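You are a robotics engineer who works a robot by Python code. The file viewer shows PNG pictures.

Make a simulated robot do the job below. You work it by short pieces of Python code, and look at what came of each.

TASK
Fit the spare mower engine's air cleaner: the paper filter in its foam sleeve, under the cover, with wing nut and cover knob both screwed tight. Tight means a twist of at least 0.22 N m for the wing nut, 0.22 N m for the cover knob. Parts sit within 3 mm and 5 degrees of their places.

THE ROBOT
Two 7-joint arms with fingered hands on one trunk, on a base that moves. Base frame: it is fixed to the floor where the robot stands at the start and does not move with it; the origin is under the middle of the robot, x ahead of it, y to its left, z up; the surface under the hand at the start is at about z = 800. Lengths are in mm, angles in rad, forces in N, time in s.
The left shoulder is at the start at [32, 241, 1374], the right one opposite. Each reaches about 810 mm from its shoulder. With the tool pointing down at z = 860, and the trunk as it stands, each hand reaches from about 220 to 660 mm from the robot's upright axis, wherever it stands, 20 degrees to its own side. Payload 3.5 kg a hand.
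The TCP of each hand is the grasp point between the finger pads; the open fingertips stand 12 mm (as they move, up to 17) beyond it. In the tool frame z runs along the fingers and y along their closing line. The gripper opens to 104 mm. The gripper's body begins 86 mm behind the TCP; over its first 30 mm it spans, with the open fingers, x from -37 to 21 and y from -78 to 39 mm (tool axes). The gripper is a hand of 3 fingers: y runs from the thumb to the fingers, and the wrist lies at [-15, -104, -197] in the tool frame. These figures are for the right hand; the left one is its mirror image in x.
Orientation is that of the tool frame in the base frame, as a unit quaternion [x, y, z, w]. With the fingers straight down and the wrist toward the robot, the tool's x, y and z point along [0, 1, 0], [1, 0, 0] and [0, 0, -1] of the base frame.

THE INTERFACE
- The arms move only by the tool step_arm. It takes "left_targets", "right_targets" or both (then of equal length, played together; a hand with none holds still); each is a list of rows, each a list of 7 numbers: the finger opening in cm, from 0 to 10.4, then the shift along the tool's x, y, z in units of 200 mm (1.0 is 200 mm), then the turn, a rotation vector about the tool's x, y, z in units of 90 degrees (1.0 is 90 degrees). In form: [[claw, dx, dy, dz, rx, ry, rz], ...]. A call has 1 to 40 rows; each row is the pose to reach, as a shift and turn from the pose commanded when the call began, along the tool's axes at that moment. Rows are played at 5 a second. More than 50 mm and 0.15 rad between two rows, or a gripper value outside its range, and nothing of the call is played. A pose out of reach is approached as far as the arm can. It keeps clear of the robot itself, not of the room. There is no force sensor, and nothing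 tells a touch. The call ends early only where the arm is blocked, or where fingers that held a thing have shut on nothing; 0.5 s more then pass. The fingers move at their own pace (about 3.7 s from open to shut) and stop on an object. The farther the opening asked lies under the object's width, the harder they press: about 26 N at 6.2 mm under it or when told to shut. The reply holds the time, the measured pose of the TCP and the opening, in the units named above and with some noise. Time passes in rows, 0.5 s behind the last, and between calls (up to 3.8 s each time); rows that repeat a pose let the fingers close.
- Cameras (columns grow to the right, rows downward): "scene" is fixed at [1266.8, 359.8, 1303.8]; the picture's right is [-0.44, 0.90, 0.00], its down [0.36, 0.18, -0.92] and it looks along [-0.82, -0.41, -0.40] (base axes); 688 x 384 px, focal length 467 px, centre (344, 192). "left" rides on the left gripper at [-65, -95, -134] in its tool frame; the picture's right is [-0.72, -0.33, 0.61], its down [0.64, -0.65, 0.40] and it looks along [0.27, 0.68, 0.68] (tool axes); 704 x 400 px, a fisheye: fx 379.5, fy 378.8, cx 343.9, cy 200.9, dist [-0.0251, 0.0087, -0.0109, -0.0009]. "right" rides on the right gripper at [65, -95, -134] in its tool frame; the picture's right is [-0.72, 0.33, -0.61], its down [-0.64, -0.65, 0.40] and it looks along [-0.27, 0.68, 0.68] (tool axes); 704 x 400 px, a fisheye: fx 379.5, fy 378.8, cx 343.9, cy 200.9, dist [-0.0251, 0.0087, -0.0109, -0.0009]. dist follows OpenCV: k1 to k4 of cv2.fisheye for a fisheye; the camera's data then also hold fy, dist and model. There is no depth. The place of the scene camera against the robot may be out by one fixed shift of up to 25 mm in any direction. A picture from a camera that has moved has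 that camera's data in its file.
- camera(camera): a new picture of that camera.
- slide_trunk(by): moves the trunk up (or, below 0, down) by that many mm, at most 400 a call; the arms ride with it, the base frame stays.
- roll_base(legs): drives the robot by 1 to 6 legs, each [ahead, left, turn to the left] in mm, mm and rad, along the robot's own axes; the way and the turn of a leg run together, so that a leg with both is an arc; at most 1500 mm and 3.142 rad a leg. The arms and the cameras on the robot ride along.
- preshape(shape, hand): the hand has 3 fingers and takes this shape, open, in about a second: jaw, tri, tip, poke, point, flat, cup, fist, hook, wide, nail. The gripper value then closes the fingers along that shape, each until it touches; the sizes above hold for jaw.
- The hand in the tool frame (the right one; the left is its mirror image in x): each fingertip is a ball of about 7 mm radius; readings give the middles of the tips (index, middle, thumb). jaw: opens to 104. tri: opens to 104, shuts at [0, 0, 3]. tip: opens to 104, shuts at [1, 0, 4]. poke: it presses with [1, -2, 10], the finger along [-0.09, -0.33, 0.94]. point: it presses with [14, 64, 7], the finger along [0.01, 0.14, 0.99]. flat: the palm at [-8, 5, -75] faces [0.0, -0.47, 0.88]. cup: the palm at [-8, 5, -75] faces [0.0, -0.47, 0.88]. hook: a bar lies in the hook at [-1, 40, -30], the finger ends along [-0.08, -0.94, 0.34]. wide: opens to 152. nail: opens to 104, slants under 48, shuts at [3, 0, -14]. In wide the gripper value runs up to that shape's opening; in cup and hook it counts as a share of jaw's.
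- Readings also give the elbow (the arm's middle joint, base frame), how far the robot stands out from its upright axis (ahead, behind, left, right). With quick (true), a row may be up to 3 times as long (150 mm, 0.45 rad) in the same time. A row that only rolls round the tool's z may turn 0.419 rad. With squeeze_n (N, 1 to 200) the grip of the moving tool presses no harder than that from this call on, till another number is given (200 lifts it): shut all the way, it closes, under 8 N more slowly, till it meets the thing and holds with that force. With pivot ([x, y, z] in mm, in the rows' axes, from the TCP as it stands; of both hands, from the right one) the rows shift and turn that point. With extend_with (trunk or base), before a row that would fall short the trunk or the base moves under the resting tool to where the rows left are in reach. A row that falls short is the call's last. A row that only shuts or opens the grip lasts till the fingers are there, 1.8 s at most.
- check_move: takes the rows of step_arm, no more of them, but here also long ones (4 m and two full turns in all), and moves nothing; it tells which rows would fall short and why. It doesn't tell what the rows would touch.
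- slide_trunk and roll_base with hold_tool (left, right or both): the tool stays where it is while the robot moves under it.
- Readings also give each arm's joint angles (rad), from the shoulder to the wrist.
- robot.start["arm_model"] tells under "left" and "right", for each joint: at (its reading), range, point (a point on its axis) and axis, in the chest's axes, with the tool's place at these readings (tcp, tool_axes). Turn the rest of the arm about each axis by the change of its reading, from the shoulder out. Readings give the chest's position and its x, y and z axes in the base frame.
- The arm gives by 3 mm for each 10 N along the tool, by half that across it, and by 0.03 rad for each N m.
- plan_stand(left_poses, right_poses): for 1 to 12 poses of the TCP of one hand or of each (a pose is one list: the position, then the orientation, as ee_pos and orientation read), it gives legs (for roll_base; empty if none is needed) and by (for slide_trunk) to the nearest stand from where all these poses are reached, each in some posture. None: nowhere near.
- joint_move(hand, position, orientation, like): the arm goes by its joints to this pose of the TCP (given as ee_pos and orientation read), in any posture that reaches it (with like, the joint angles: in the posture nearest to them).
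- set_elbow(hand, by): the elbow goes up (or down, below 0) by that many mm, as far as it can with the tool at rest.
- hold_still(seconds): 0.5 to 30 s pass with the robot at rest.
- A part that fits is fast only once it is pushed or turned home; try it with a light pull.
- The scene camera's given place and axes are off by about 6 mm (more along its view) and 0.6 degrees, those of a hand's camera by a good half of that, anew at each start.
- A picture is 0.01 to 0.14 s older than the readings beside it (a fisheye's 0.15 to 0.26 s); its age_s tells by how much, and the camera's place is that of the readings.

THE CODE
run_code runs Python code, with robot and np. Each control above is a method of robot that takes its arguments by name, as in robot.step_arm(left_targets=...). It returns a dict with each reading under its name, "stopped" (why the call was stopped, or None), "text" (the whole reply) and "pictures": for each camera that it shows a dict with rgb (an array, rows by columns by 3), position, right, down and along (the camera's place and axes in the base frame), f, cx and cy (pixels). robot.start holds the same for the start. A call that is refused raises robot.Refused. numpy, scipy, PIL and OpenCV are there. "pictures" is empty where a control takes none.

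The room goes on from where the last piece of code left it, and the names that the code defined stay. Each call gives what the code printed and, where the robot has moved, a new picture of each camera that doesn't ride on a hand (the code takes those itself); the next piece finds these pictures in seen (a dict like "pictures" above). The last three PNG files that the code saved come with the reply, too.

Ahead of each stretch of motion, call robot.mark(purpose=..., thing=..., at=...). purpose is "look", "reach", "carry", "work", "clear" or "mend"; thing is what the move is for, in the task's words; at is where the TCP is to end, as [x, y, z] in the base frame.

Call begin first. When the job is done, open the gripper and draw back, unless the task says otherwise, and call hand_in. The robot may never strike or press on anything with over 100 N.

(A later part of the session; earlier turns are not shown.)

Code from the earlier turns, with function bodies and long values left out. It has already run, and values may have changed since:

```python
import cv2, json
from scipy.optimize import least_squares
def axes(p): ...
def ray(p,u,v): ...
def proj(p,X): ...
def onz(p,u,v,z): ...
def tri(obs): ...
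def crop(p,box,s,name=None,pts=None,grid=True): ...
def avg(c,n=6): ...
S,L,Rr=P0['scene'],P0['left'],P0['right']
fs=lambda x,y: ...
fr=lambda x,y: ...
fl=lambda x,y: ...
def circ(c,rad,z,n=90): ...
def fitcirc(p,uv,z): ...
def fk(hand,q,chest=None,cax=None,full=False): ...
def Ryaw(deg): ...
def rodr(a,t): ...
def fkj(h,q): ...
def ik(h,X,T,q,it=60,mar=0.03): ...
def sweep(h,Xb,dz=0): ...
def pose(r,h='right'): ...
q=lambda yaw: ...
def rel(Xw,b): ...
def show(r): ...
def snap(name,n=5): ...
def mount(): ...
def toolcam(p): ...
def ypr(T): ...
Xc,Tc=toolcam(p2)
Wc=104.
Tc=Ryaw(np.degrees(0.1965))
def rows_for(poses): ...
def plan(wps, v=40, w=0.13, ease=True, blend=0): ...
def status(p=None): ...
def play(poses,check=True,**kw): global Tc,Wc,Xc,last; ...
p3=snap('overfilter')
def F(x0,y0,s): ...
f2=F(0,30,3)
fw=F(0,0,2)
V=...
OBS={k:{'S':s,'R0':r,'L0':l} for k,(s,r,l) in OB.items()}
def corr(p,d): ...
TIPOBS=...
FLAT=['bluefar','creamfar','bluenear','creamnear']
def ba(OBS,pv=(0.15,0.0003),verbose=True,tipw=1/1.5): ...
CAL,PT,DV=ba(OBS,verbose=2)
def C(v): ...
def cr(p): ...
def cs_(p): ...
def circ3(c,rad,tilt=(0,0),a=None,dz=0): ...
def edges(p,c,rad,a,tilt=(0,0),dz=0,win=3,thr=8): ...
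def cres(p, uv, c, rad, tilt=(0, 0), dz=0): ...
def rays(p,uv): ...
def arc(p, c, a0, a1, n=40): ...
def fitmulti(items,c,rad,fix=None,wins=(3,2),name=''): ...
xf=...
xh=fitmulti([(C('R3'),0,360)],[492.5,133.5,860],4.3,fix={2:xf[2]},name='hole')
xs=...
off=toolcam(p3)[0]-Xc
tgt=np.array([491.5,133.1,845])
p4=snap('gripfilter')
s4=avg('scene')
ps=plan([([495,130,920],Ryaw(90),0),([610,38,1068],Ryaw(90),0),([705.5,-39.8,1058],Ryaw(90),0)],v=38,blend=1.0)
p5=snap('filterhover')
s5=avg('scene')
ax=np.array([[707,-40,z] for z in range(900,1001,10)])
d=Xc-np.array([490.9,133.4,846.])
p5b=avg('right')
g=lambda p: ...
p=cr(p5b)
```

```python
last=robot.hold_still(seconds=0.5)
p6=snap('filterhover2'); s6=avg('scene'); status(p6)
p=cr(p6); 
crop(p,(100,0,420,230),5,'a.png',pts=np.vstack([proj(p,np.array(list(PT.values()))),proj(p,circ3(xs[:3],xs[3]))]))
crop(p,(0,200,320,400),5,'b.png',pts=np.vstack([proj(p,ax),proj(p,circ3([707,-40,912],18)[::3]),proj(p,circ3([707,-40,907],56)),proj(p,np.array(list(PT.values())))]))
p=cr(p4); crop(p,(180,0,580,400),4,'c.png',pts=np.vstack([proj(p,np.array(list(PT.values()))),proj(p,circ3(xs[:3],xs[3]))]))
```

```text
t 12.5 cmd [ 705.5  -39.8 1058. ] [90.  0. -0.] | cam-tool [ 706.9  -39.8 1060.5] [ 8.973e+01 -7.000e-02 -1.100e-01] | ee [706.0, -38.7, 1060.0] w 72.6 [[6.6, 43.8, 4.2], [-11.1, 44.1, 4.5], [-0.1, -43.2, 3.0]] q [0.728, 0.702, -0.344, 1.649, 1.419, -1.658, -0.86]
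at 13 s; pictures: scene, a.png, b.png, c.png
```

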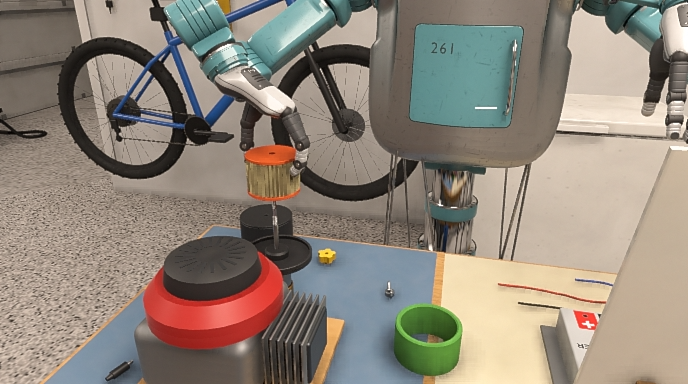

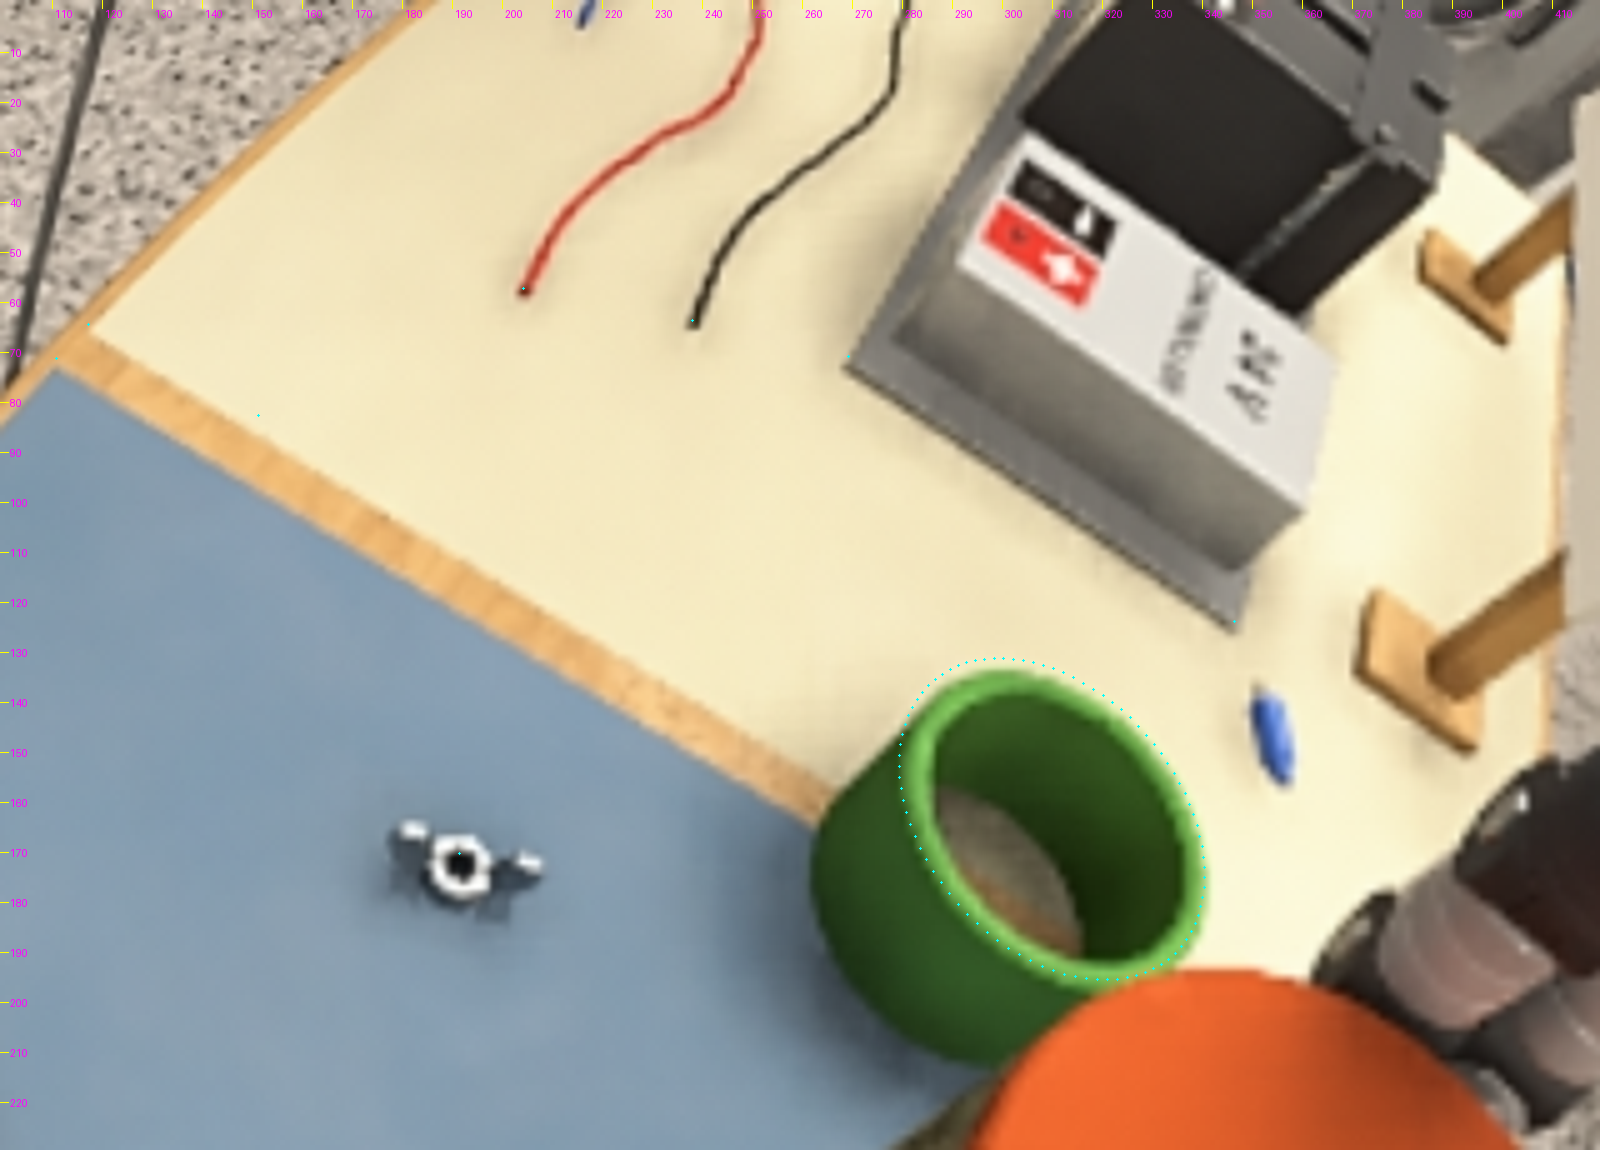

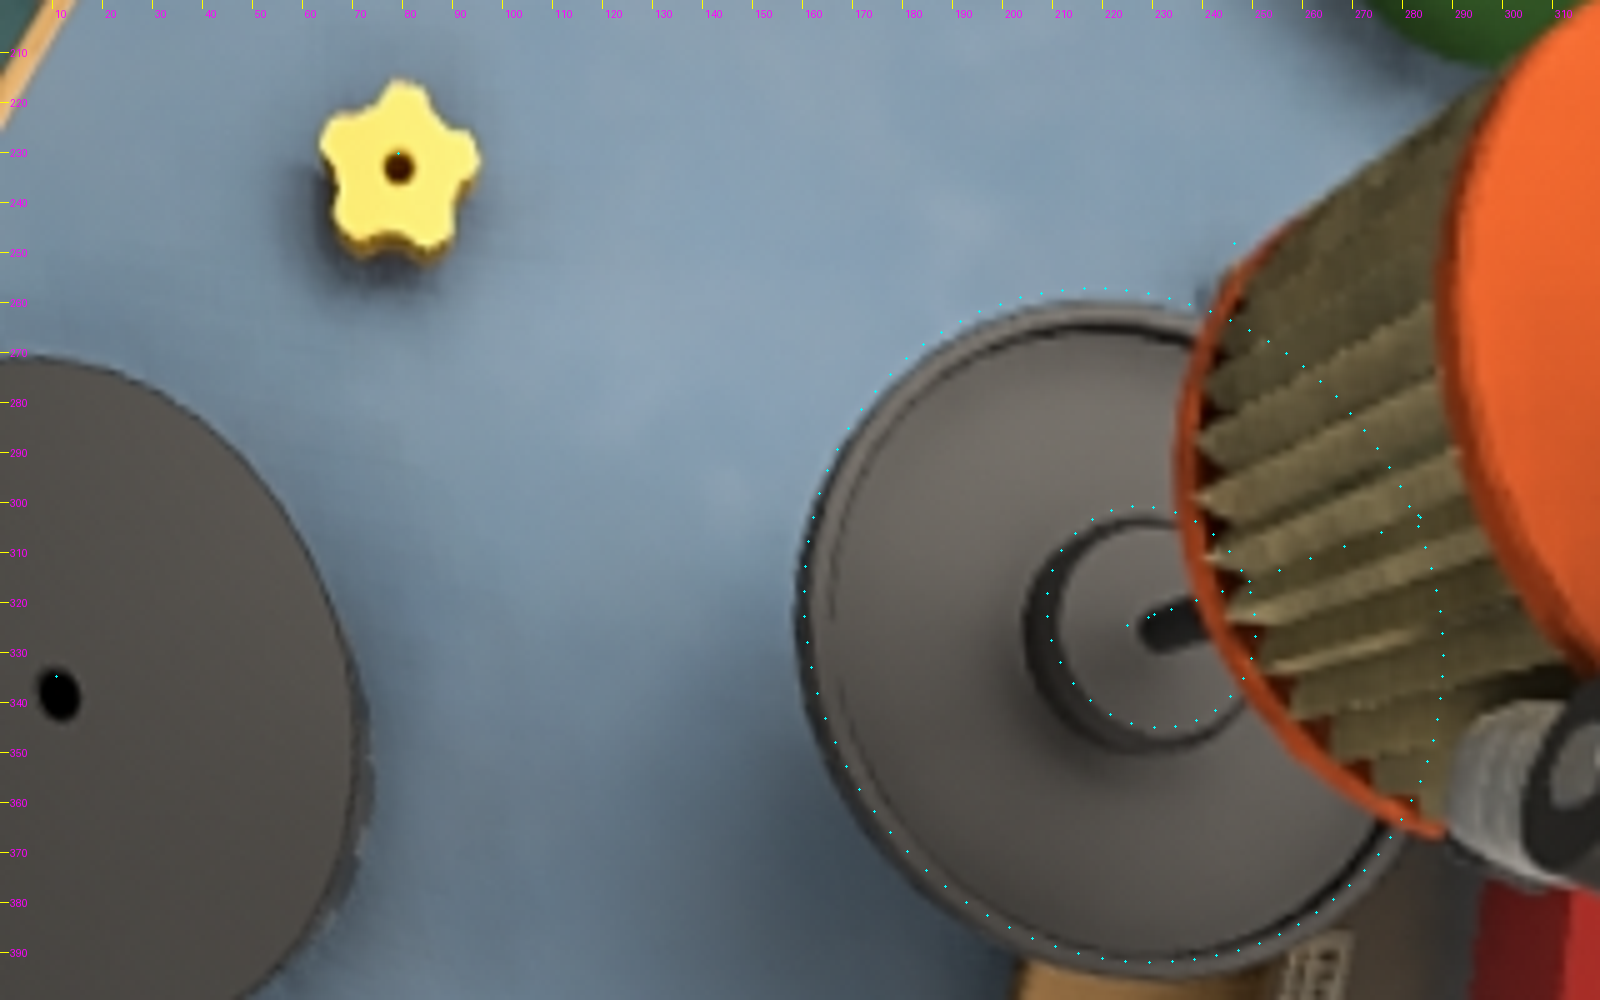

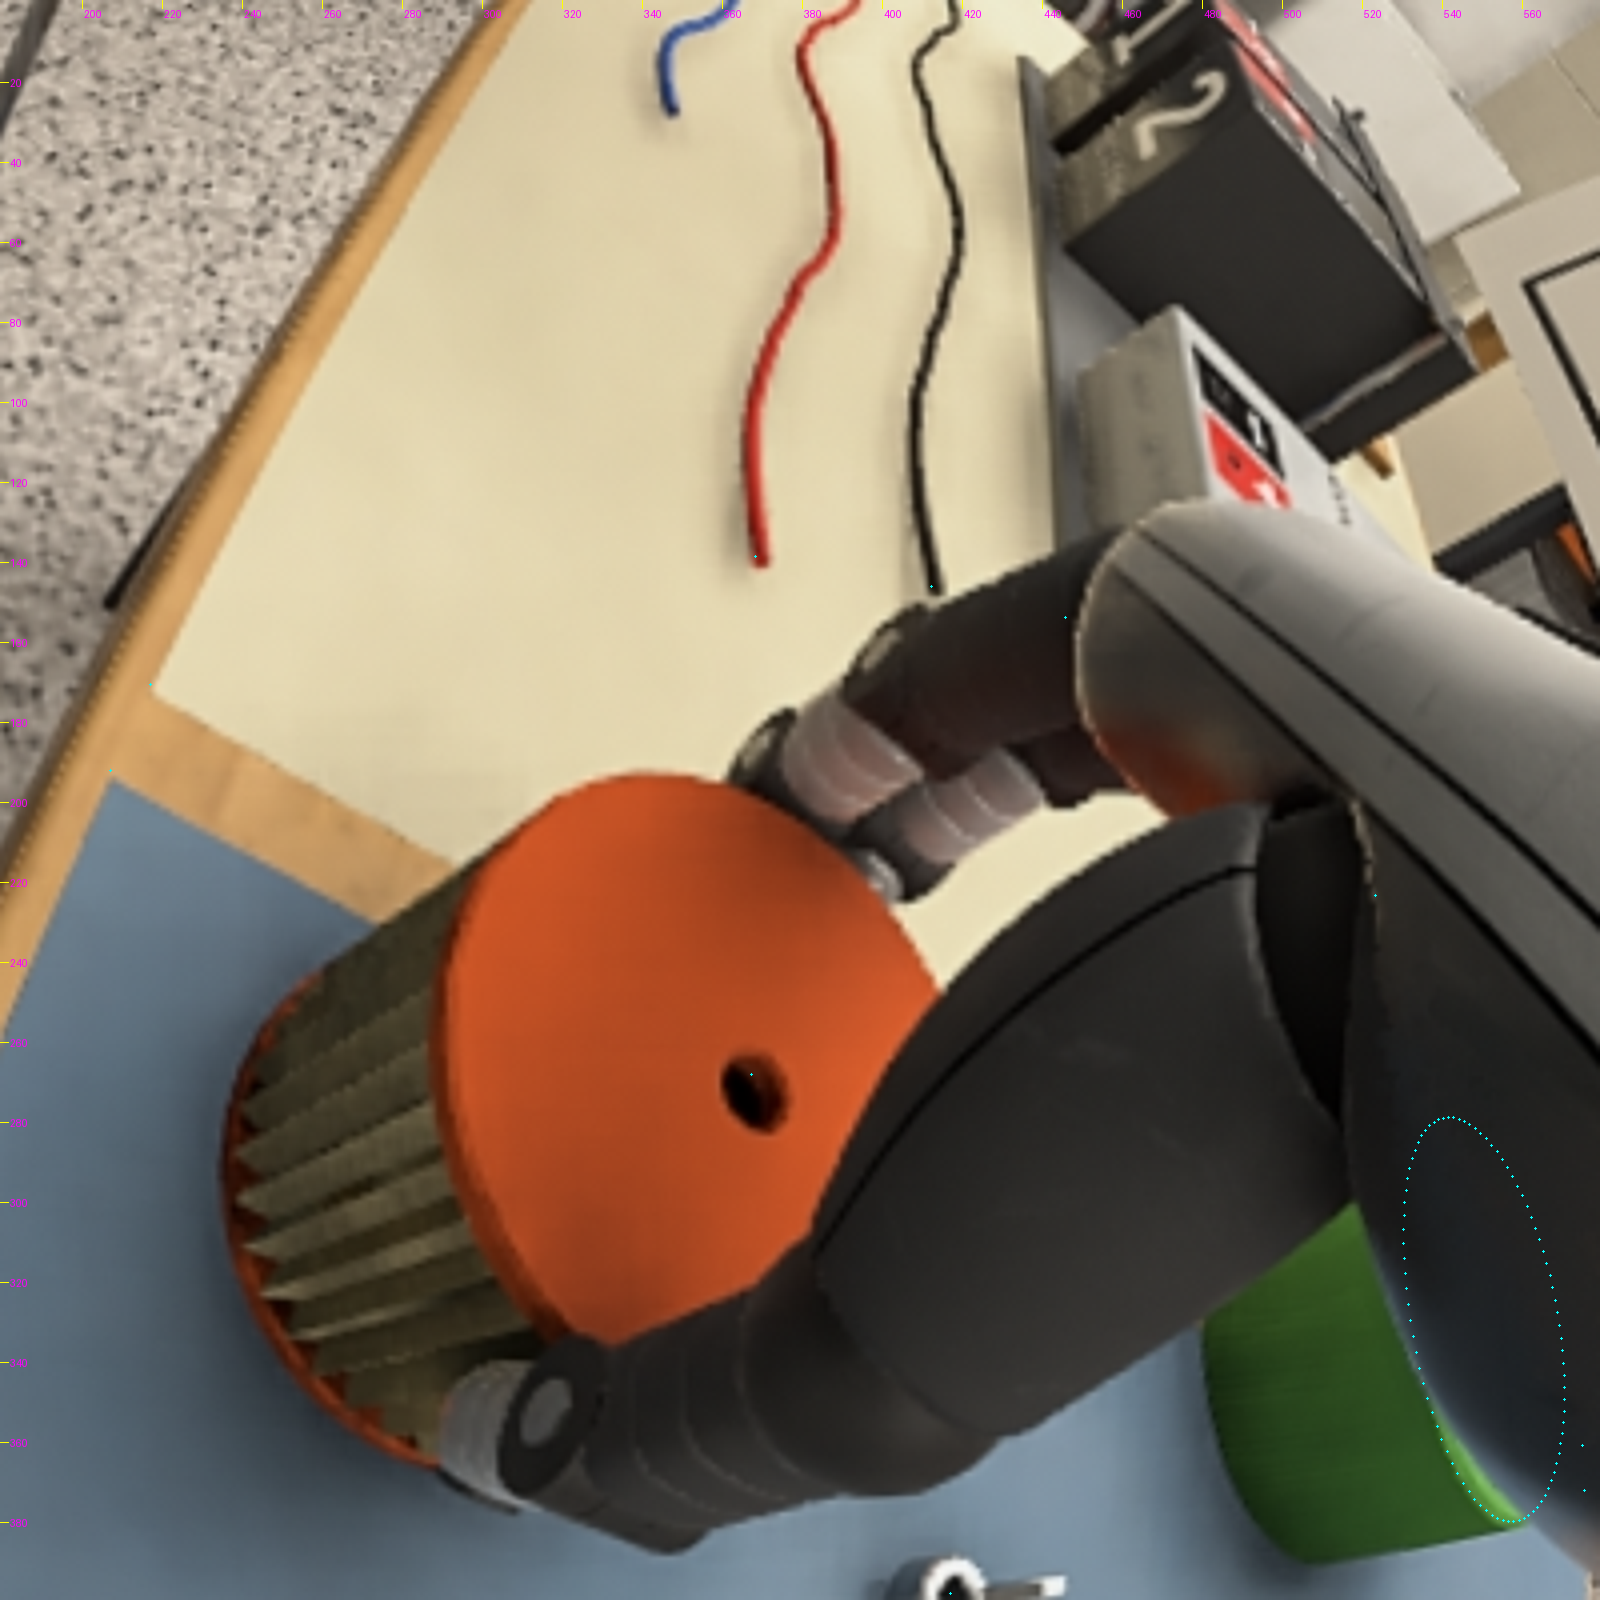

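```python
fa=F(100,0,5); fb=F(0,200,5); f4=F(180,0,4)
V['R4']=('right',p4); V['R6']=('right',p6)
for k,uv in dict(nut=fa(460,865),redwire=fa(524,294),blackwire=fa(693,327),plate=fa(843,367),plate2=fa(1236,633),bluenear=fa(55,367),creamnear=fa(88,333),knob=fb(399,167),cover=fb(59,695),studbase=fb(1161,630)).items(): OBS[k]['R6']=uv
for k,uv in dict(nut=f4(954,1594),redwire=f4(761,565),blackwire=f4(936,593),bluenear=f4(110,777),creamnear=f4(152,693),filter=f4(756,1093)).items(): OBS[k]['R4']=uv
OBS['boxcorner']=dict(R6=fa(1303,511),R1=f2(187,250),R2=f2(191,160),L2=fw(1118,587))
OBS['boxcorner2']=dict(R6=fa(1340,362),R1=f2(73,128),R2=f2(72,39),L2=fw(976,420))
OBS['foot']=dict(R6=fa(1364,663),R1=f2(272,222),R2=f2(284,146))
PV={v:(0.5,0.0015) for v in V}; PV['R3']=(3,0.02); PV['R2']=PV['R1']=PV['L2']=(1,0.002); PV['S']=(.01,1e-5)
Mt,MR,ts,rs=mount(); print(Mt,ts.std(0),rs.std(0))
PT0=dict(position=Mt,right=MR[:,0],down=MR[:,1],along=MR[:,2],**{k:Rr[k] for k in['f','fy','cx','cy','dist','model']})
def ba(OBS,verbose=True,tipw=1/1.5):
    names=list(OBS); vs=list(V); cams=['scene','left','right']
    X0=np.array([tri([(V[v][1],*uv) for v,uv in OBS[n].items()])[0] for n in names])
    IDX={v:[i for i,n in enumerate(names) if v in OBS[n]] for v in vs}; UV={v:np.array([OBS[names[i]][v] for i in IDX[v]]) for v in vs}
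    pw=np.array([np.repeat(PV.get(v,(0.5,0.0015)),3) for v in vs])
    def un(x): return {c:x[6*i:6*i+6] for i,c in enumerate(cams)},x[18:18+6*len(vs)].reshape(-1,6),x[18+6*len(vs):].reshape(-1,3)
    def res(x,det=False):
        c,dv,X=un(x); out=[];D={}
        for j,v in enumerate(vs):
            idx=IDX[v]
            if not idx: continue
            p=corr(V[v][1],c[V[v][0]]+dv[j])
            e=proj(p,X[idx])-UV[v]; out.append(e.ravel()/(0.35 if V[v][0]!='left' else .6))
            if det:
              for i,ee in zip(idx,e): D.setdefault(names[i],{})[v]=ee.round(1).tolist()
        if det: return D
        out+=[c['scene']/np.r_[[15]*3,[.01]*3],c['left']/np.r_[[3]*3,[.006]*3],c['right']/np.r_[[3]*3,[.006]*3],(dv/pw).ravel()]
        pc=corr(PT0,c['right']); out+=[(proj(pc,a)[0]-b)*tipw for a,b in TIPOBS]
        z=X[[names.index(n) for n in FLAT],2]; out.append((z-z.mean())/.3)
        out.append((X[names.index('studtop'),:2]-X[names.index('studbase'),:2])/.3)
        return np.concatenate(out)
    s=least_squares(res,np.r_[np.zeros(18+6*len(vs)),X0.ravel()],loss='soft_l1',f_scale=2,x_scale='jac')
    c,dv,X=un(s.x); sd=np.sqrt(np.diag(np.linalg.inv(s.jac.T@s.jac))); cs,_,Xs=un(sd); D=res(s.x,True)
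    print('cost',s.cost,'dof',len(s.fun)-len(s.x),'tips',[ (proj(corr(PT0,c['right']),a)[0]-b).round(1) for a,b in TIPOBS])
    for k in c: print(k,c[k][:3].round(1),np.degrees(c[k][3:]).round(2),'sd',cs[k][:3].round(1),np.degrees(cs[k][3:]).round(2))
    for v,d in zip(vs,dv): print(' ',v,d[:3].round(1),np.degrees(d[3:]).round(2))
    if verbose:
        for n,x,e in zip(names,X,Xs):
            if not n.startswith('_'): print(n,x.round(1),e.round(1),D[n] if verbose>1 else '')
    return c,dict(zip(names,X)),dict(zip(vs,dv))
OBS['studtop']['S']=(273.35,199.2); OBS['studtop']['R0']=(296.7,99.8); OBS['studbase']['R0']=(263.4,136.6)
CAL,PT,DV=ba(OBS,verbose=2)
def fitcyl(items,x0,wins=(4,2,1.5),prior=None,name=''):
    # items: (p, radius, dz, a0, a1); x = centre(3), tilt(2)
    x=np.array(x0,float); pr=np.array(prior if prior is not None else [50,50,50,.1,.1])
    for win in wins:
        E=[(p,r,dz,edges(p,x[:3],r,arc(p,x,a0,a1,int(abs(a1-a0)/4*min(1,r/15))+4),x[3:],dz,win=win)) for p,r,dz,a0,a1 in items]
        s=least_squares(lambda y:np.concatenate([cres(p,e,y[:3],r,y[3:],dz) for p,r,dz,e in E if len(e)]+[np.tile((y-x0)/pr*.1,9)]),x,loss='soft_l1',f_scale=.3,x_scale=[1,1,1,.02,.02]); x=s.x
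    print(name,x[:3].round(2),'tilt',np.degrees(x[3:]).round(2),[(len(e),round(float(np.median(cres(p,e,x[:3],r,x[3:],dz))),2),round(float(np.median(np.abs(cres(p,e,x[:3],r,x[3:],dz)))),2)) for p,r,dz,e in E if len(e)]); return x
xf=fitmulti([(C('R3'),100,260),(C('R4'),180,280),(C('R0'),100,260),(C('S'),90,270),(C('L0'),100,260)],PT['filter'],39.5,name='filter top')
xb=fitmulti([(C('R3'),-70,70),(C('R4'),-70,40),(C('R0'),-70,70),(C('S'),-80,80)],[*PT['filter'][:2],801],39.5,name='filter bottom',wins=(2,1.5))
```

```text
[  64.50309741  -95.11064302 -134.03968865] [0.98907481 0.90493407 0.83451494] [0.00124412 0.00105623 0.00092075]
cost 816.6442017643883 dof 127 tips [array([-0.1,  0.8]), array([-0.1, -0.9]), array([ 0. , -1.8])]
scene [ 4.4 -3.1 23.1] [-0.23 -0.43 -0.28] sd [3.1 3.7 2.4] [0.25 0.21 0.14]
left [-5.3  0.6  5. ] [-0.1   0.39 -0.08] sd [1.9 1.8 1.4] [0.17 0.19 0.16]
right [-5.7 -1.8 -2.6] [ 0.3  -0.14 -0.25] sd [0.5 0.7 0.9] [0.13 0.1  0.11]
  S [ 0. -0.  0.] [-0. -0. -0.]
  R0 [-0.   0.2 -0.2] [-0.02 -0.03  0.05]
  R1 [-1.8  1.2  0.3] [-0.03 -0.02  0.01]
  R2 [-0.7 -0.5  2.4] [-0.06 -0.03  0.02]
  R3 [ 1.1  2.  -2.1] [0.1  0.02 0.07]
  L0 [ 0.1  0.1 -0. ] [-0.04  0.04  0.01]
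  L2 [-0.8 -0.4  0.6] [ 0.06 -0.02 -0.02]
  R4 [ 0.2 -0.  -0.4] [-0.02  0.02 -0.04]
  R6 [ 0.2 -0.  -0.2] [ 0.08  0.04 -0.04]
filter [494.3 133.5 858.6] [0.6 0.7 1.2] {'S': [-0.3, 0.3], 'R0': [0.5, 0.0], 'R3': [-0.0, 0.2], 'L0': [0.1, -0.2], 'R4': [-0.0, -0.5]}
cover [ 574.1 -159.1  884.4] [0.8 0.7 1.3] {'S': [-0.1, 0.1], 'R0': [-0.0, 0.0], 'L0': [-0.1, -0.2], 'R6': [-0.0, -0.1]}
knob [551.4 -35.1 819.2] [0.7 0.6 1.3] {'S': [0.1, 0.1], 'R0': [-0.0, -0.0], 'L0': [-0.0, -0.3], 'R6': [-0.1, 0.0]}
nut [597.  116.3 808.6] [0.7 0.7 1.2] {'S': [0.6, -0.3], 'R0': [-0.2, 0.0], 'R1': [-0.4, -0.3], 'R2': [-0.3, 0.0], 'R3': [0.1, -0.1], 'L0': [-0.0, 0.1], 'R4': [0.0, 1.8], 'R6': [0.0, 0.2]}
studtop [709.2 -39.2 998.2] [0.8 0.7 1.1] {'S': [-0.2, 0.1], 'R0': [0.2, -0.1], 'R2': [0.0, -0.3], 'L0': [0.5, 0.5]}
studbase [709.5 -39.2 911.8] [0.7 0.7 1.2] {'S': [0.1, -0.7], 'R0': [-0.6, 0.6], 'L0': [-0.3, -0.2], 'R6': [0.1, 0.1]}
board [706.4  82.4 808.9] [0.8 0.8 1.4] {'S': [0.1, 0.4], 'R0': [0.1, -0.8], 'R1': [-0.0, 0.2], 'R2': [-0.1, 0.5], 'L0': [-0.7, -0.2]}
bluefar [913.8 265.3 800.1] [1.6 1.3 1.4] {'R0': [0.0, -0.2], 'R1': [0.0, -0.3], 'R2': [0.0, -0.1], 'L0': [0.4, 0.0], 'L2': [1.7, 0.3]}
creamfar [909.5 281.6 800.2] [1.6 1.4 1.4] {'R1': [-0.0, -0.1], 'R2': [-0.0, 0.1]}
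bluenear [417.2 148.8 800.3] [0.6 0.8 1.4] {'R0': [-0.4, 0.2], 'R3': [-0.1, -0.2], 'L0': [0.0, 0.8], 'R4': [0.3, 0.5], 'R6': [-0.2, -0.0]}
creamnear [413.6 164.5 800.2] [0.7 0.9 1.4] {'R3': [0.1, 0.0], 'L0': [0.3, 0.1], 'R4': [0.0, -0.0], 'R6': [-0.2, -0.0]}
redwire [485.  283.2 805.4] [0.8 1.  1.3] {'S': [-0.1, -0.2], 'R3': [-0.1, 0.1], 'L0': [-0.4, -0.1], 'L2': [-0.1, -0.9], 'R4': [-0.2, -0.5], 'R6': [0.2, 0.5]}
blackwire [526.5 323.8 805.8] [0.8 1.1 1.3] {'S': [-0.0, -0.0], 'R3': [0.0, -0.1], 'L0': [0.1, 0.0], 'L2': [0.2, -0.1], 'R4': [-0.1, -0.1], 'R6': [0.2, 0.2]}
plate [568.4 363.5 803.3] [1.  1.2 1.4] {'S': [-0.1, 0.1], 'R0': [-0.6, -0.0], 'L0': [0.3, -0.0], 'L2': [0.7, -0.0], 'R6': [0.6, 0.1]}
boardfar [918.3 132.  808.5] [3.2 1.2 3.6] {'R1': [0.2, 0.1], 'R2': [-0.1, -0.3], 'L0': [0.0, 0.1], 'L2': [0.4, 0.3]}
plate2 [727.8 397.8 805.4] [1.3 1.7 2. ] {'R0': [1.2, 0.1], 'R1': [0.0, -0.1], 'R2': [-0.2, -0.3], 'R6': [-0.9, -0.1]}
boxcorner [713.1 412.7 852.5] [1.3 2.  2.1] {'R1': [-0.2, -0.4], 'R2': [0.1, 0.9], 'L2': [-66.4, -85.6], 'R6': [-0.5, -0.3]}
boxcorner2 [656.9 413.  946. ] [1.3 2.1 2.4] {'R1': [0.3, 9.9], 'R2': [0.4, 0.1], 'L2': [-1.0, 5.2], 'R6': [4.7, -27.9]}
foot [773.  427.4 815. ] [1.5 2.1 2.2] {'R1': [-0.1, 0.2], 'R2': [0.2, -0.2], 'R6': [-0.1, 0.0]}
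filter top [493.92 133.5  858.77  39.4 ] [(38, 0.12), (38, 0.18), (40, 0.11), (40, 0.2), (40, 0.11)]
filter bottom [494.13 133.33 799.9   39.88] [(40, 0.15), (40, 0.17), (40, 0.16), (38, 0.26)]
at 13 s; pictures: none, as the robot has not moved
```

```python
OBS['boxcorner']['L2']=OBS['boxcorner2'].pop('L2'); OBS['nut'].pop('R4')
CAL,PT,DV=ba(OBS,verbose=1)
RF,HF=39.5,58.7
def filt_items(ph,psn): return [(ph,RF,0,165,280),(ph,4.45,0,0,360),(ph,RF,HF,-65,15),(psn,RF,0,110,260),(psn,RF,HF,-80,80)]
x=fitcyl(filt_items(C('R4'),cs_(s4)),[*PT['filter'],0,0],name='on table')
d=toolcam(p6)[0]-toolcam(p4)[0]
x6=fitcyl(filt_items(C('R6'),cs_(s6)),[*(PT['filter']+d),0,0],name='held')
x6b=fitcyl(filt_items(C('R6'),cs_(s6))[:3],[*(PT['filter']+d),0,0],name='held hand only')
print(PT['filter']+d)
ST=(PT['studtop'][:2]+PT['studbase'][:2])/2; print(ST)
p=C('R6')
print(fitmulti([(p,-150,-90),(p,70,110),(C('S'),90,150),(C('L0'),70,130),(C('R0'),-110,-80)],[*ST,906],56,name='plate rim outer'))
ax=np.array([[*ST,z] for z in range(900,1001,10)])
crop(p,(140,180,430,400),5,'a.png',pts=np.vstack([proj(p,circ3(x6[:3],RF,x6[3:])),proj(p,circ3(x6[:3],RF,x6[3:],dz=HF)),proj(p,ax),proj(p,circ3([*ST,911],17)[::3]),proj(p,circ3([*ST,905.5],56)),proj(p,circ3([*ST,901],52.5))]))
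p=cs_(s6); crop(p,(225,130,325,285),8,'b.png',pts=np.vstack([proj(p,circ3(x6[:3],RF,x6[3:])),proj(p,circ3(x6[:3],RF,x6[3:],dz=HF)),proj(p,ax),proj(p,circ3([*ST,905.5],56)),proj(p,circ3([*ST,901],52.5))]))
```

```text
cost 48.31553785646609 dof 123 tips [array([-0.1,  0.5]), array([ 0. , -1.2]), array([-0.8, -1. ])]
scene [ 4.4 -2.2 25.2] [-0.17 -0.43 -0.26] sd [3.2 3.7 2.3] [0.25 0.21 0.14]
left [-2.   0.8  5.2] [-0.06  0.2  -0.1 ] sd [1.7 1.7 1.4] [0.16 0.18 0.15]
right [-5.  -1.8 -1.6] [ 0.26 -0.32 -0.2 ] sd [0.5 0.7 0.9] [0.13 0.1  0.11]
  S [ 0. -0.  0.] [-0. -0. -0.]
  R0 [-0.   0.2 -0. ] [-0.01  0.02 -0.  ]
  R1 [-0.2  0.4 -1.2] [-0.08 -0.09  0.01]
  R2 [-0.2 -0.1  1.2] [-0.   -0.03  0.04]
  R3 [ 0.7  1.7 -2.2] [-0.02  0.07  0.06]
  L0 [-0.1  0.1 -0. ] [-0.04  0.01 -0.01]
  L2 [ 0.2 -0.4  0.6] [0.06 0.01 0.  ]
  R4 [0.1 0.1 0. ] [ 0.    0.02 -0.07]
  R6 [ 0.2 -0.1 -0.1] [0.03 0.02 0.02]
filter [494.1 133.2 858.9] [0.6 0.7 1.1] 
cover [ 573.9 -158.9  884.6] [0.8 0.6 1.2] 
knob [551.2 -35.2 819.4] [0.7 0.6 1.3] 
nut [596.8 115.9 808.4] [0.6 0.7 1.2] 
studtop [708.9 -39.4 998.1] [0.8 0.7 1.1] 
studbase [709.2 -39.3 911.7] [0.7 0.6 1.2] 
board [705.9  82.4 809. ] [0.8 0.8 1.4] 
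bluefar [912.8 265.4 800.9] [1.5 1.2 1.4] 
creamfar [908.7 281.9 801. ] [1.6 1.3 1.4] 
bluenear [417.4 148.3 801.1] [0.6 0.8 1.4] 
creamnear [413.9 164.  800.9] [0.7 0.9 1.4] 
redwire [485.  282.1 805.4] [0.8 1.  1.2] 
blackwire [526.3 322.6 805.6] [0.8 1.  1.3] 
plate [568.4 362.3 803.3] [0.9 1.1 1.4] 
boardfar [916.1 132.3 810.3] [2.9 1.1 3.3] 
plate2 [729.  400.8 802. ] [1.2 1.6 1.9] 
boxcorner [715.  417.2 848.2] [1.1 1.4 1.6] 
boxcorner2 [692.7 510.2 849.6] [1.4 2.6 2.3] 
foot [774.9 431.4 810.6] [1.4 1.9 2.2] 
on table [493.84 132.53 859.19] tilt [0.29 0.05] [(28, 0.21, 0.24), (27, -0.41, 0.61), (8, -0.15, 0.5), (39, 0.06, 0.2), (21, 0.12, 0.81)]
held [ 708.93  -39.04 1073.01] tilt [0.58 0.29] [(27, 0.32, 0.4), (27, -0.06, 0.7), (11, -0.04, 0.42), (39, -0.1, 0.27), (20, -0.0, 0.7)]
held hand only [ 709.35  -38.13 1072.31] tilt [0.16 0.38] [(27, -0.02, 0.19), (26, -0.12, 0.3), (6, 0.01, 0.3)]
[ 709.28156915  -38.40564907 1072.97419977]
[709.04497357 -39.37408854]
plate rim outer [708.93 -39.21 906.34  56.31] [(26, 0.19), (40, 0.22), (40, 0.07), (40, 1.04), (25, 0.43)]
[708.92968666 -39.20733783 906.34438322  56.30546258]
at 13 s; pictures: a.png, b.png
```

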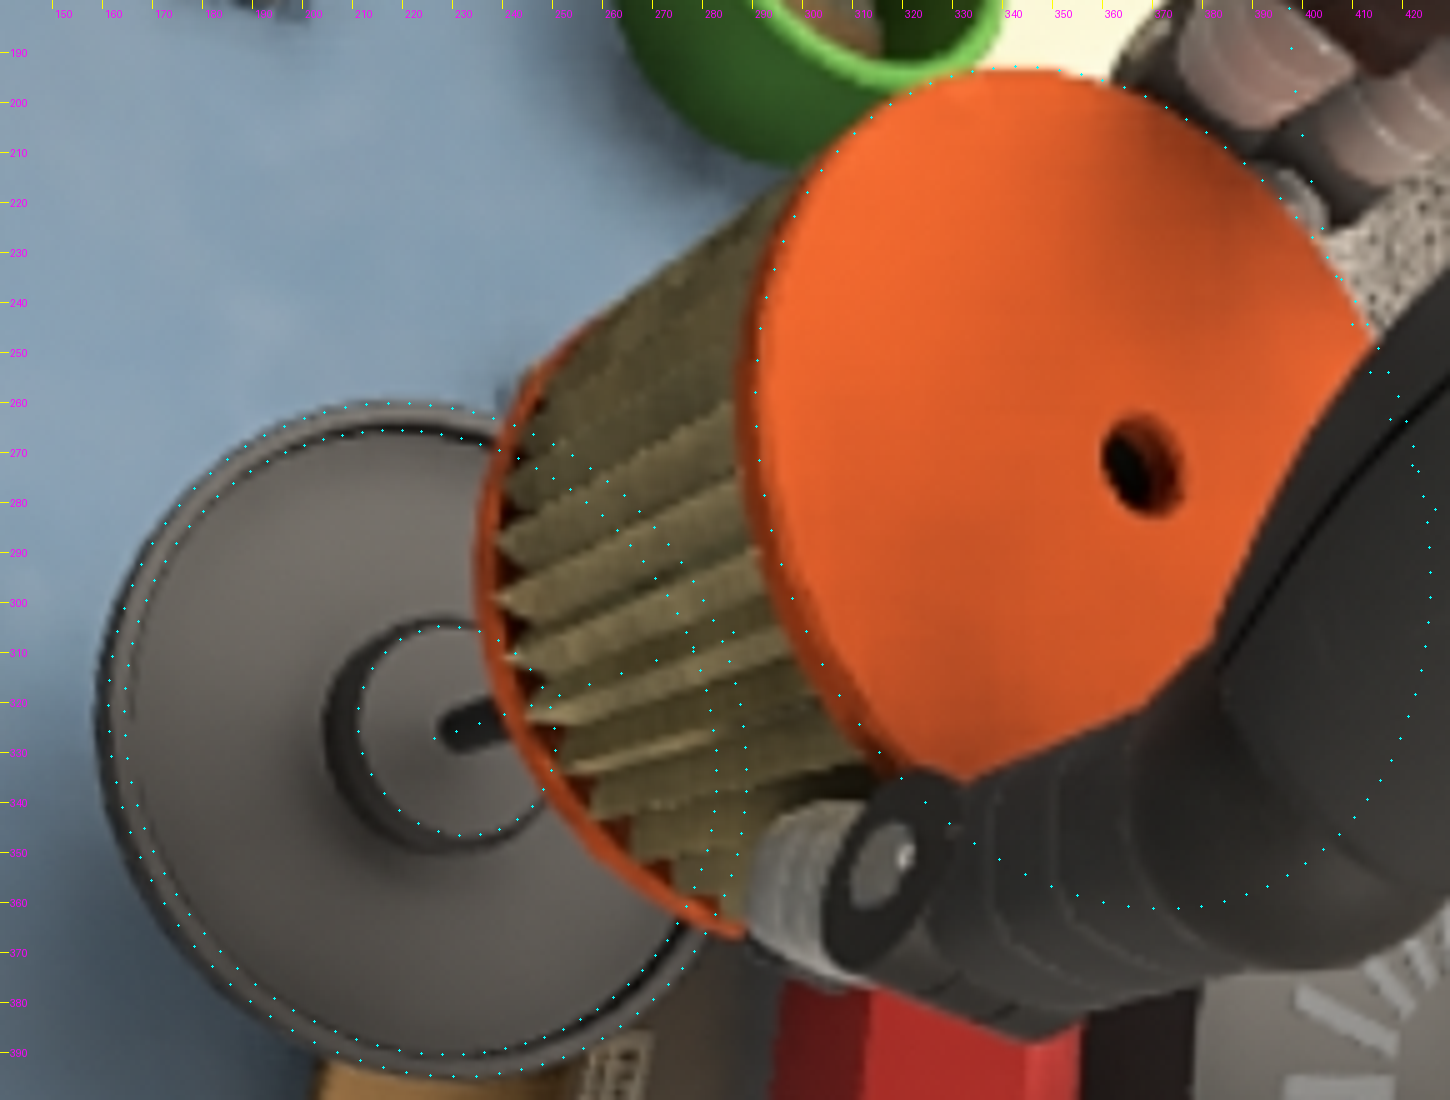

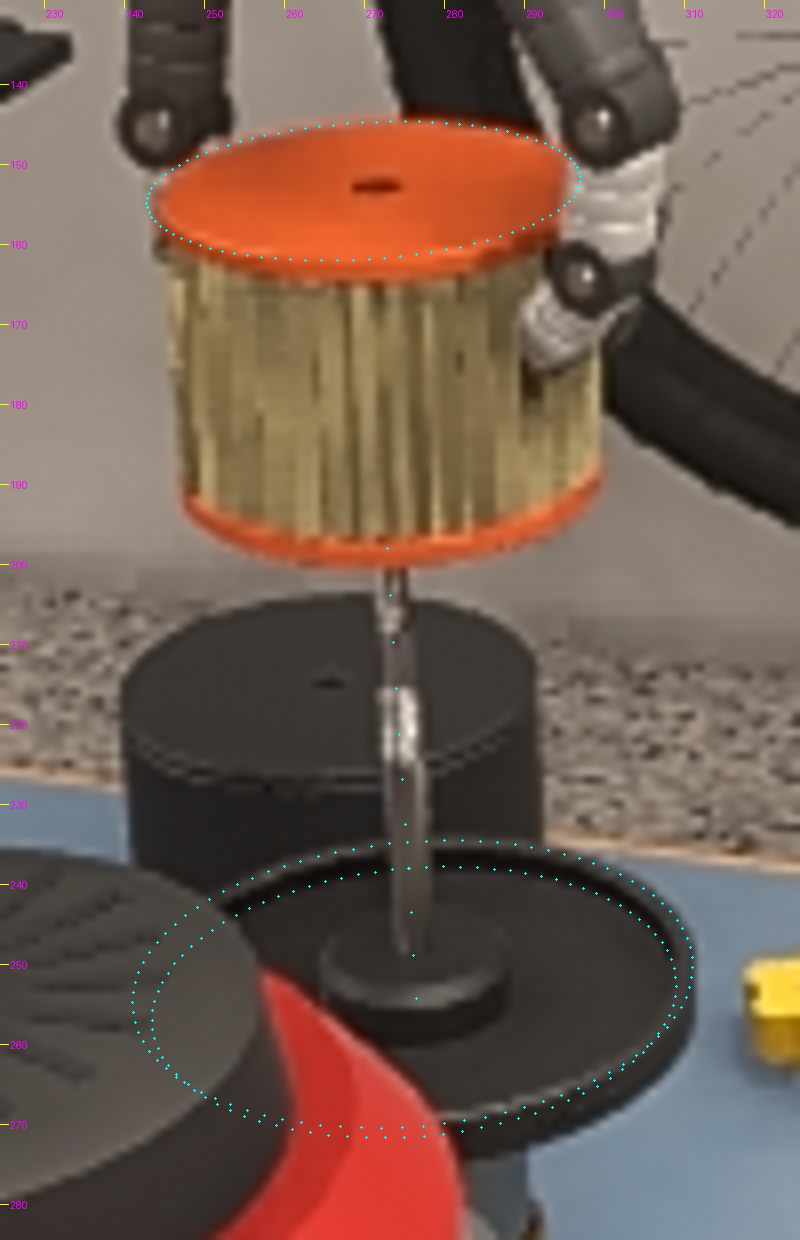

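```python
def line(Xs,T=None,w=None): return [(np.array(X,float),Tc if T is None else T,Wc if w is None else w) for X in Xs]
b=Xc+[0,-0.5,0]
play(line([b+[0,0,-d] for d in (10,28,46,60,67,71,75,78,78)]))
p7=snap('filtertip'); s7=avg('scene'); status(p7)
x7=fitcyl(filt_items(cr(p7),cs_(s7)),[*(x6[:3]+[0,-.5,-78.5]),0,0],name='held')
p=cr(p7); crop(p,(320,230,410,310),12,'a.png',pts=np.vstack([proj(p,circ3([*ST,998.5],3)[::6]),proj(p,circ3(x7[:3],4.5)[::6])]))
p=cs_(s7); crop(p,(225,150,325,285),8,'b.png',pts=np.vstack([proj(p,circ3(x7[:3],RF,x7[3:])),proj(p,circ3(x7[:3],RF,x7[3:],dz=HF))]))
```

```text
t 14.4 cmd [705.5 -40.3 980. ] [90.  0. -0.] | cam-tool [706.1 -40.5 981.3] [ 8.976e+01 -8.000e-02 -1.100e-01] | ee [707.0, -40.4, 980.7] w 73.4 [[6.6, 43.8, 4.2], [-11.1, 44.1, 4.5], [-0.1, -43.2, 3.0]] q [0.599, 0.674, -0.375, 1.559, 1.353, -1.517, -1.011]
held [708.82 -40.33 993.7 ] tilt [0.61 0.59] [(27, 0.17, 0.31), (20, -0.21, 0.45), (7, -0.06, 0.94), (39, 0.13, 0.21), (15, 0.57, 0.7)]
at 14 s; pictures: scene, a.png, b.png
```

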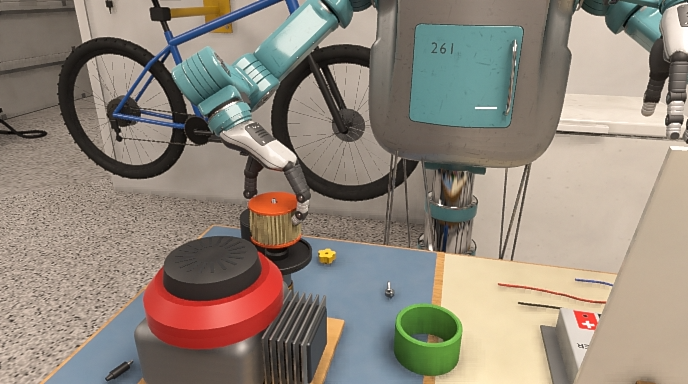

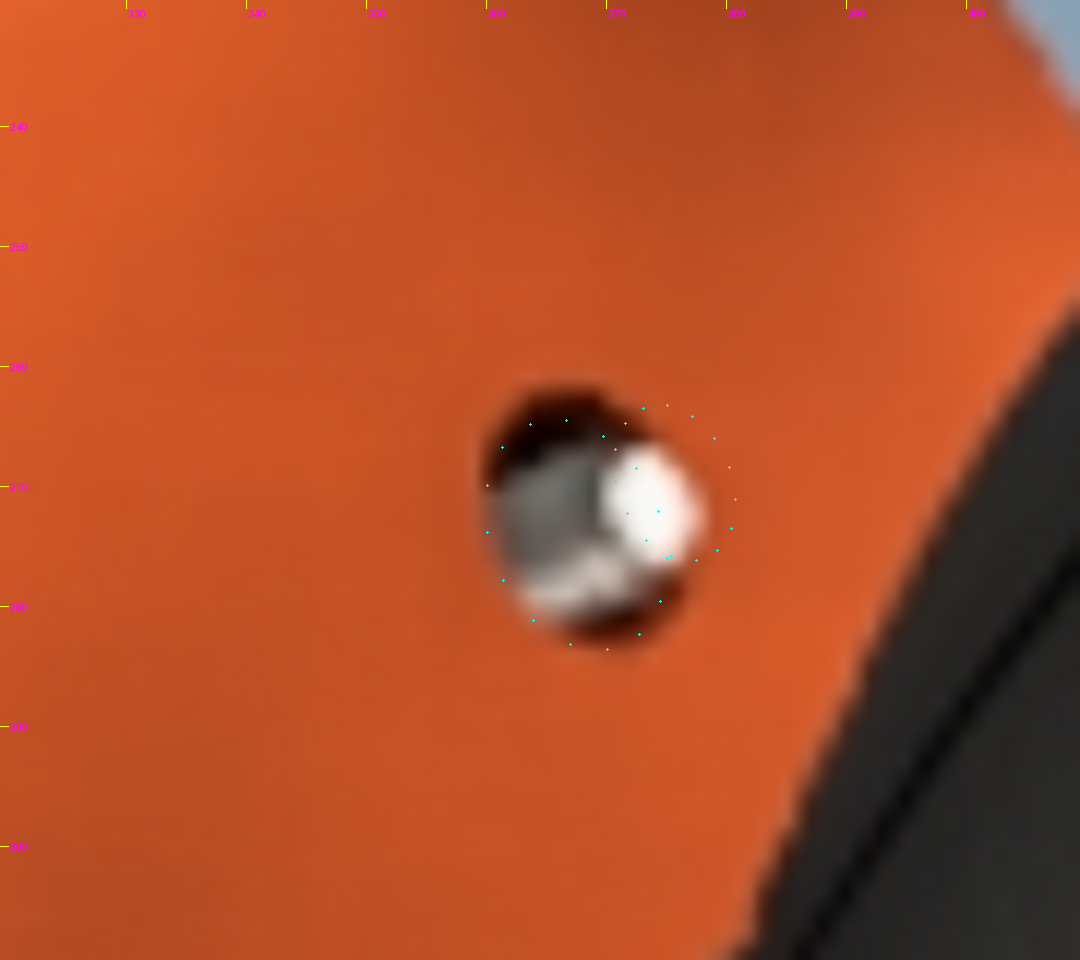

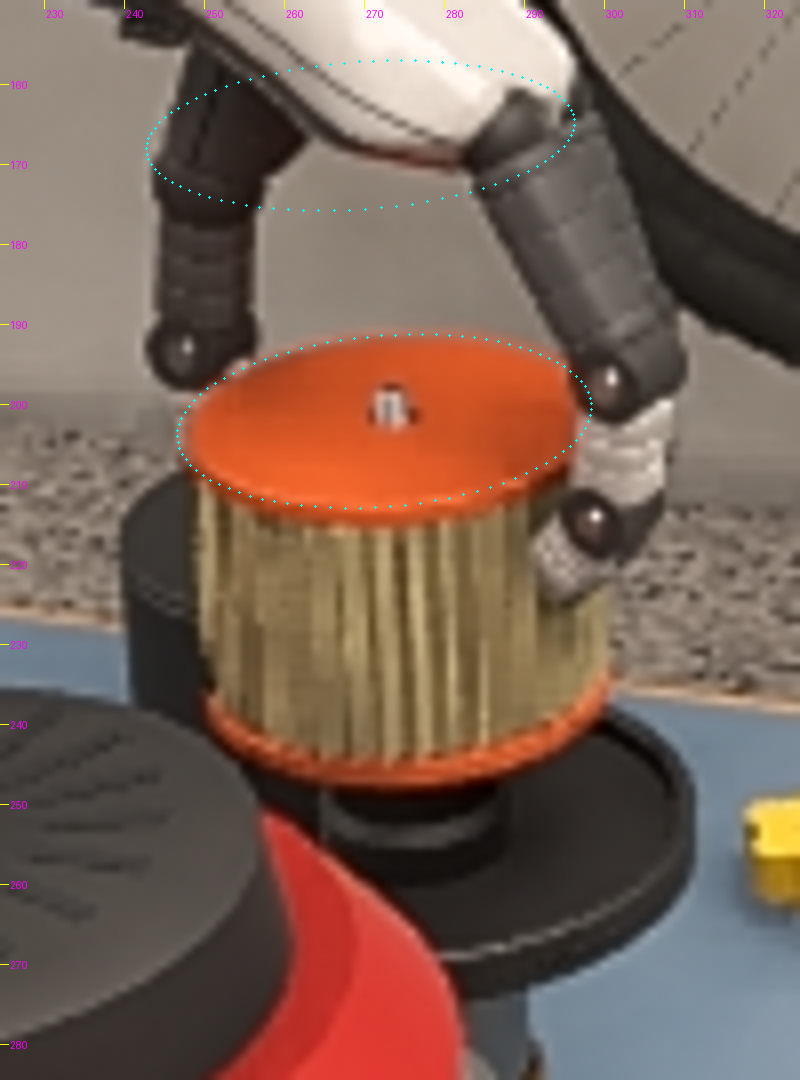

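```python
def filt_items(ph,psn): return [(ph,RF,0,165,280),(ph,RF,-HF,-65,15),(psn,RF,0,110,260),(psn,RF,-HF,10,80)]
b=Xc+[0.2,0.1,0]
play(line([b+[0,0,-d] for d in (5,11,16,20,24,28,31,33,34.5,34.5)]))
p8=snap('filterdown'); s8=avg('scene'); status(p8)
x8=fitcyl(filt_items(cr(p8),cs_(s8)),[*ST,959.5,0,0],name='held')
p=cr(p8); crop(p,(150,150,470,400),4,'a.png',pts=np.vstack([proj(p,circ3([*ST,998.5],3)[::6]),proj(p,circ3([*ST,901],RF)),proj(p,circ3([*ST,959.7],RF))]))
p=cs_(s8); crop(p,(225,150,325,285),8,'b.png',pts=np.vstack([proj(p,circ3([*ST,901],RF)),proj(p,circ3([*ST,959.7],RF))]))
```

```text
t 16.5 cmd [705.7 -40.2 945.5] [90.  0. -0.] | cam-tool [705.9 -41.1 947. ] [ 8.979e+01 -9.000e-02 -1.000e-02] | ee [706.3, -40.8, 946.2] w 73.4 [[6.3, 42.6, 3.6], [-11.1, 44.1, 4.5], [-0.1, -43.2, 3.0]] q [0.562, 0.651, -0.391, 1.494, 1.328, -1.457, -1.084]
held [711.95 -36.76 958.76] tilt [-3.91  3.49] [(26, 0.19, 0.57), (23, 0.15, 0.5), (35, -0.15, 0.25), (20, -0.13, 0.41)]
at 17 s; pictures: scene, a.png, b.png
```

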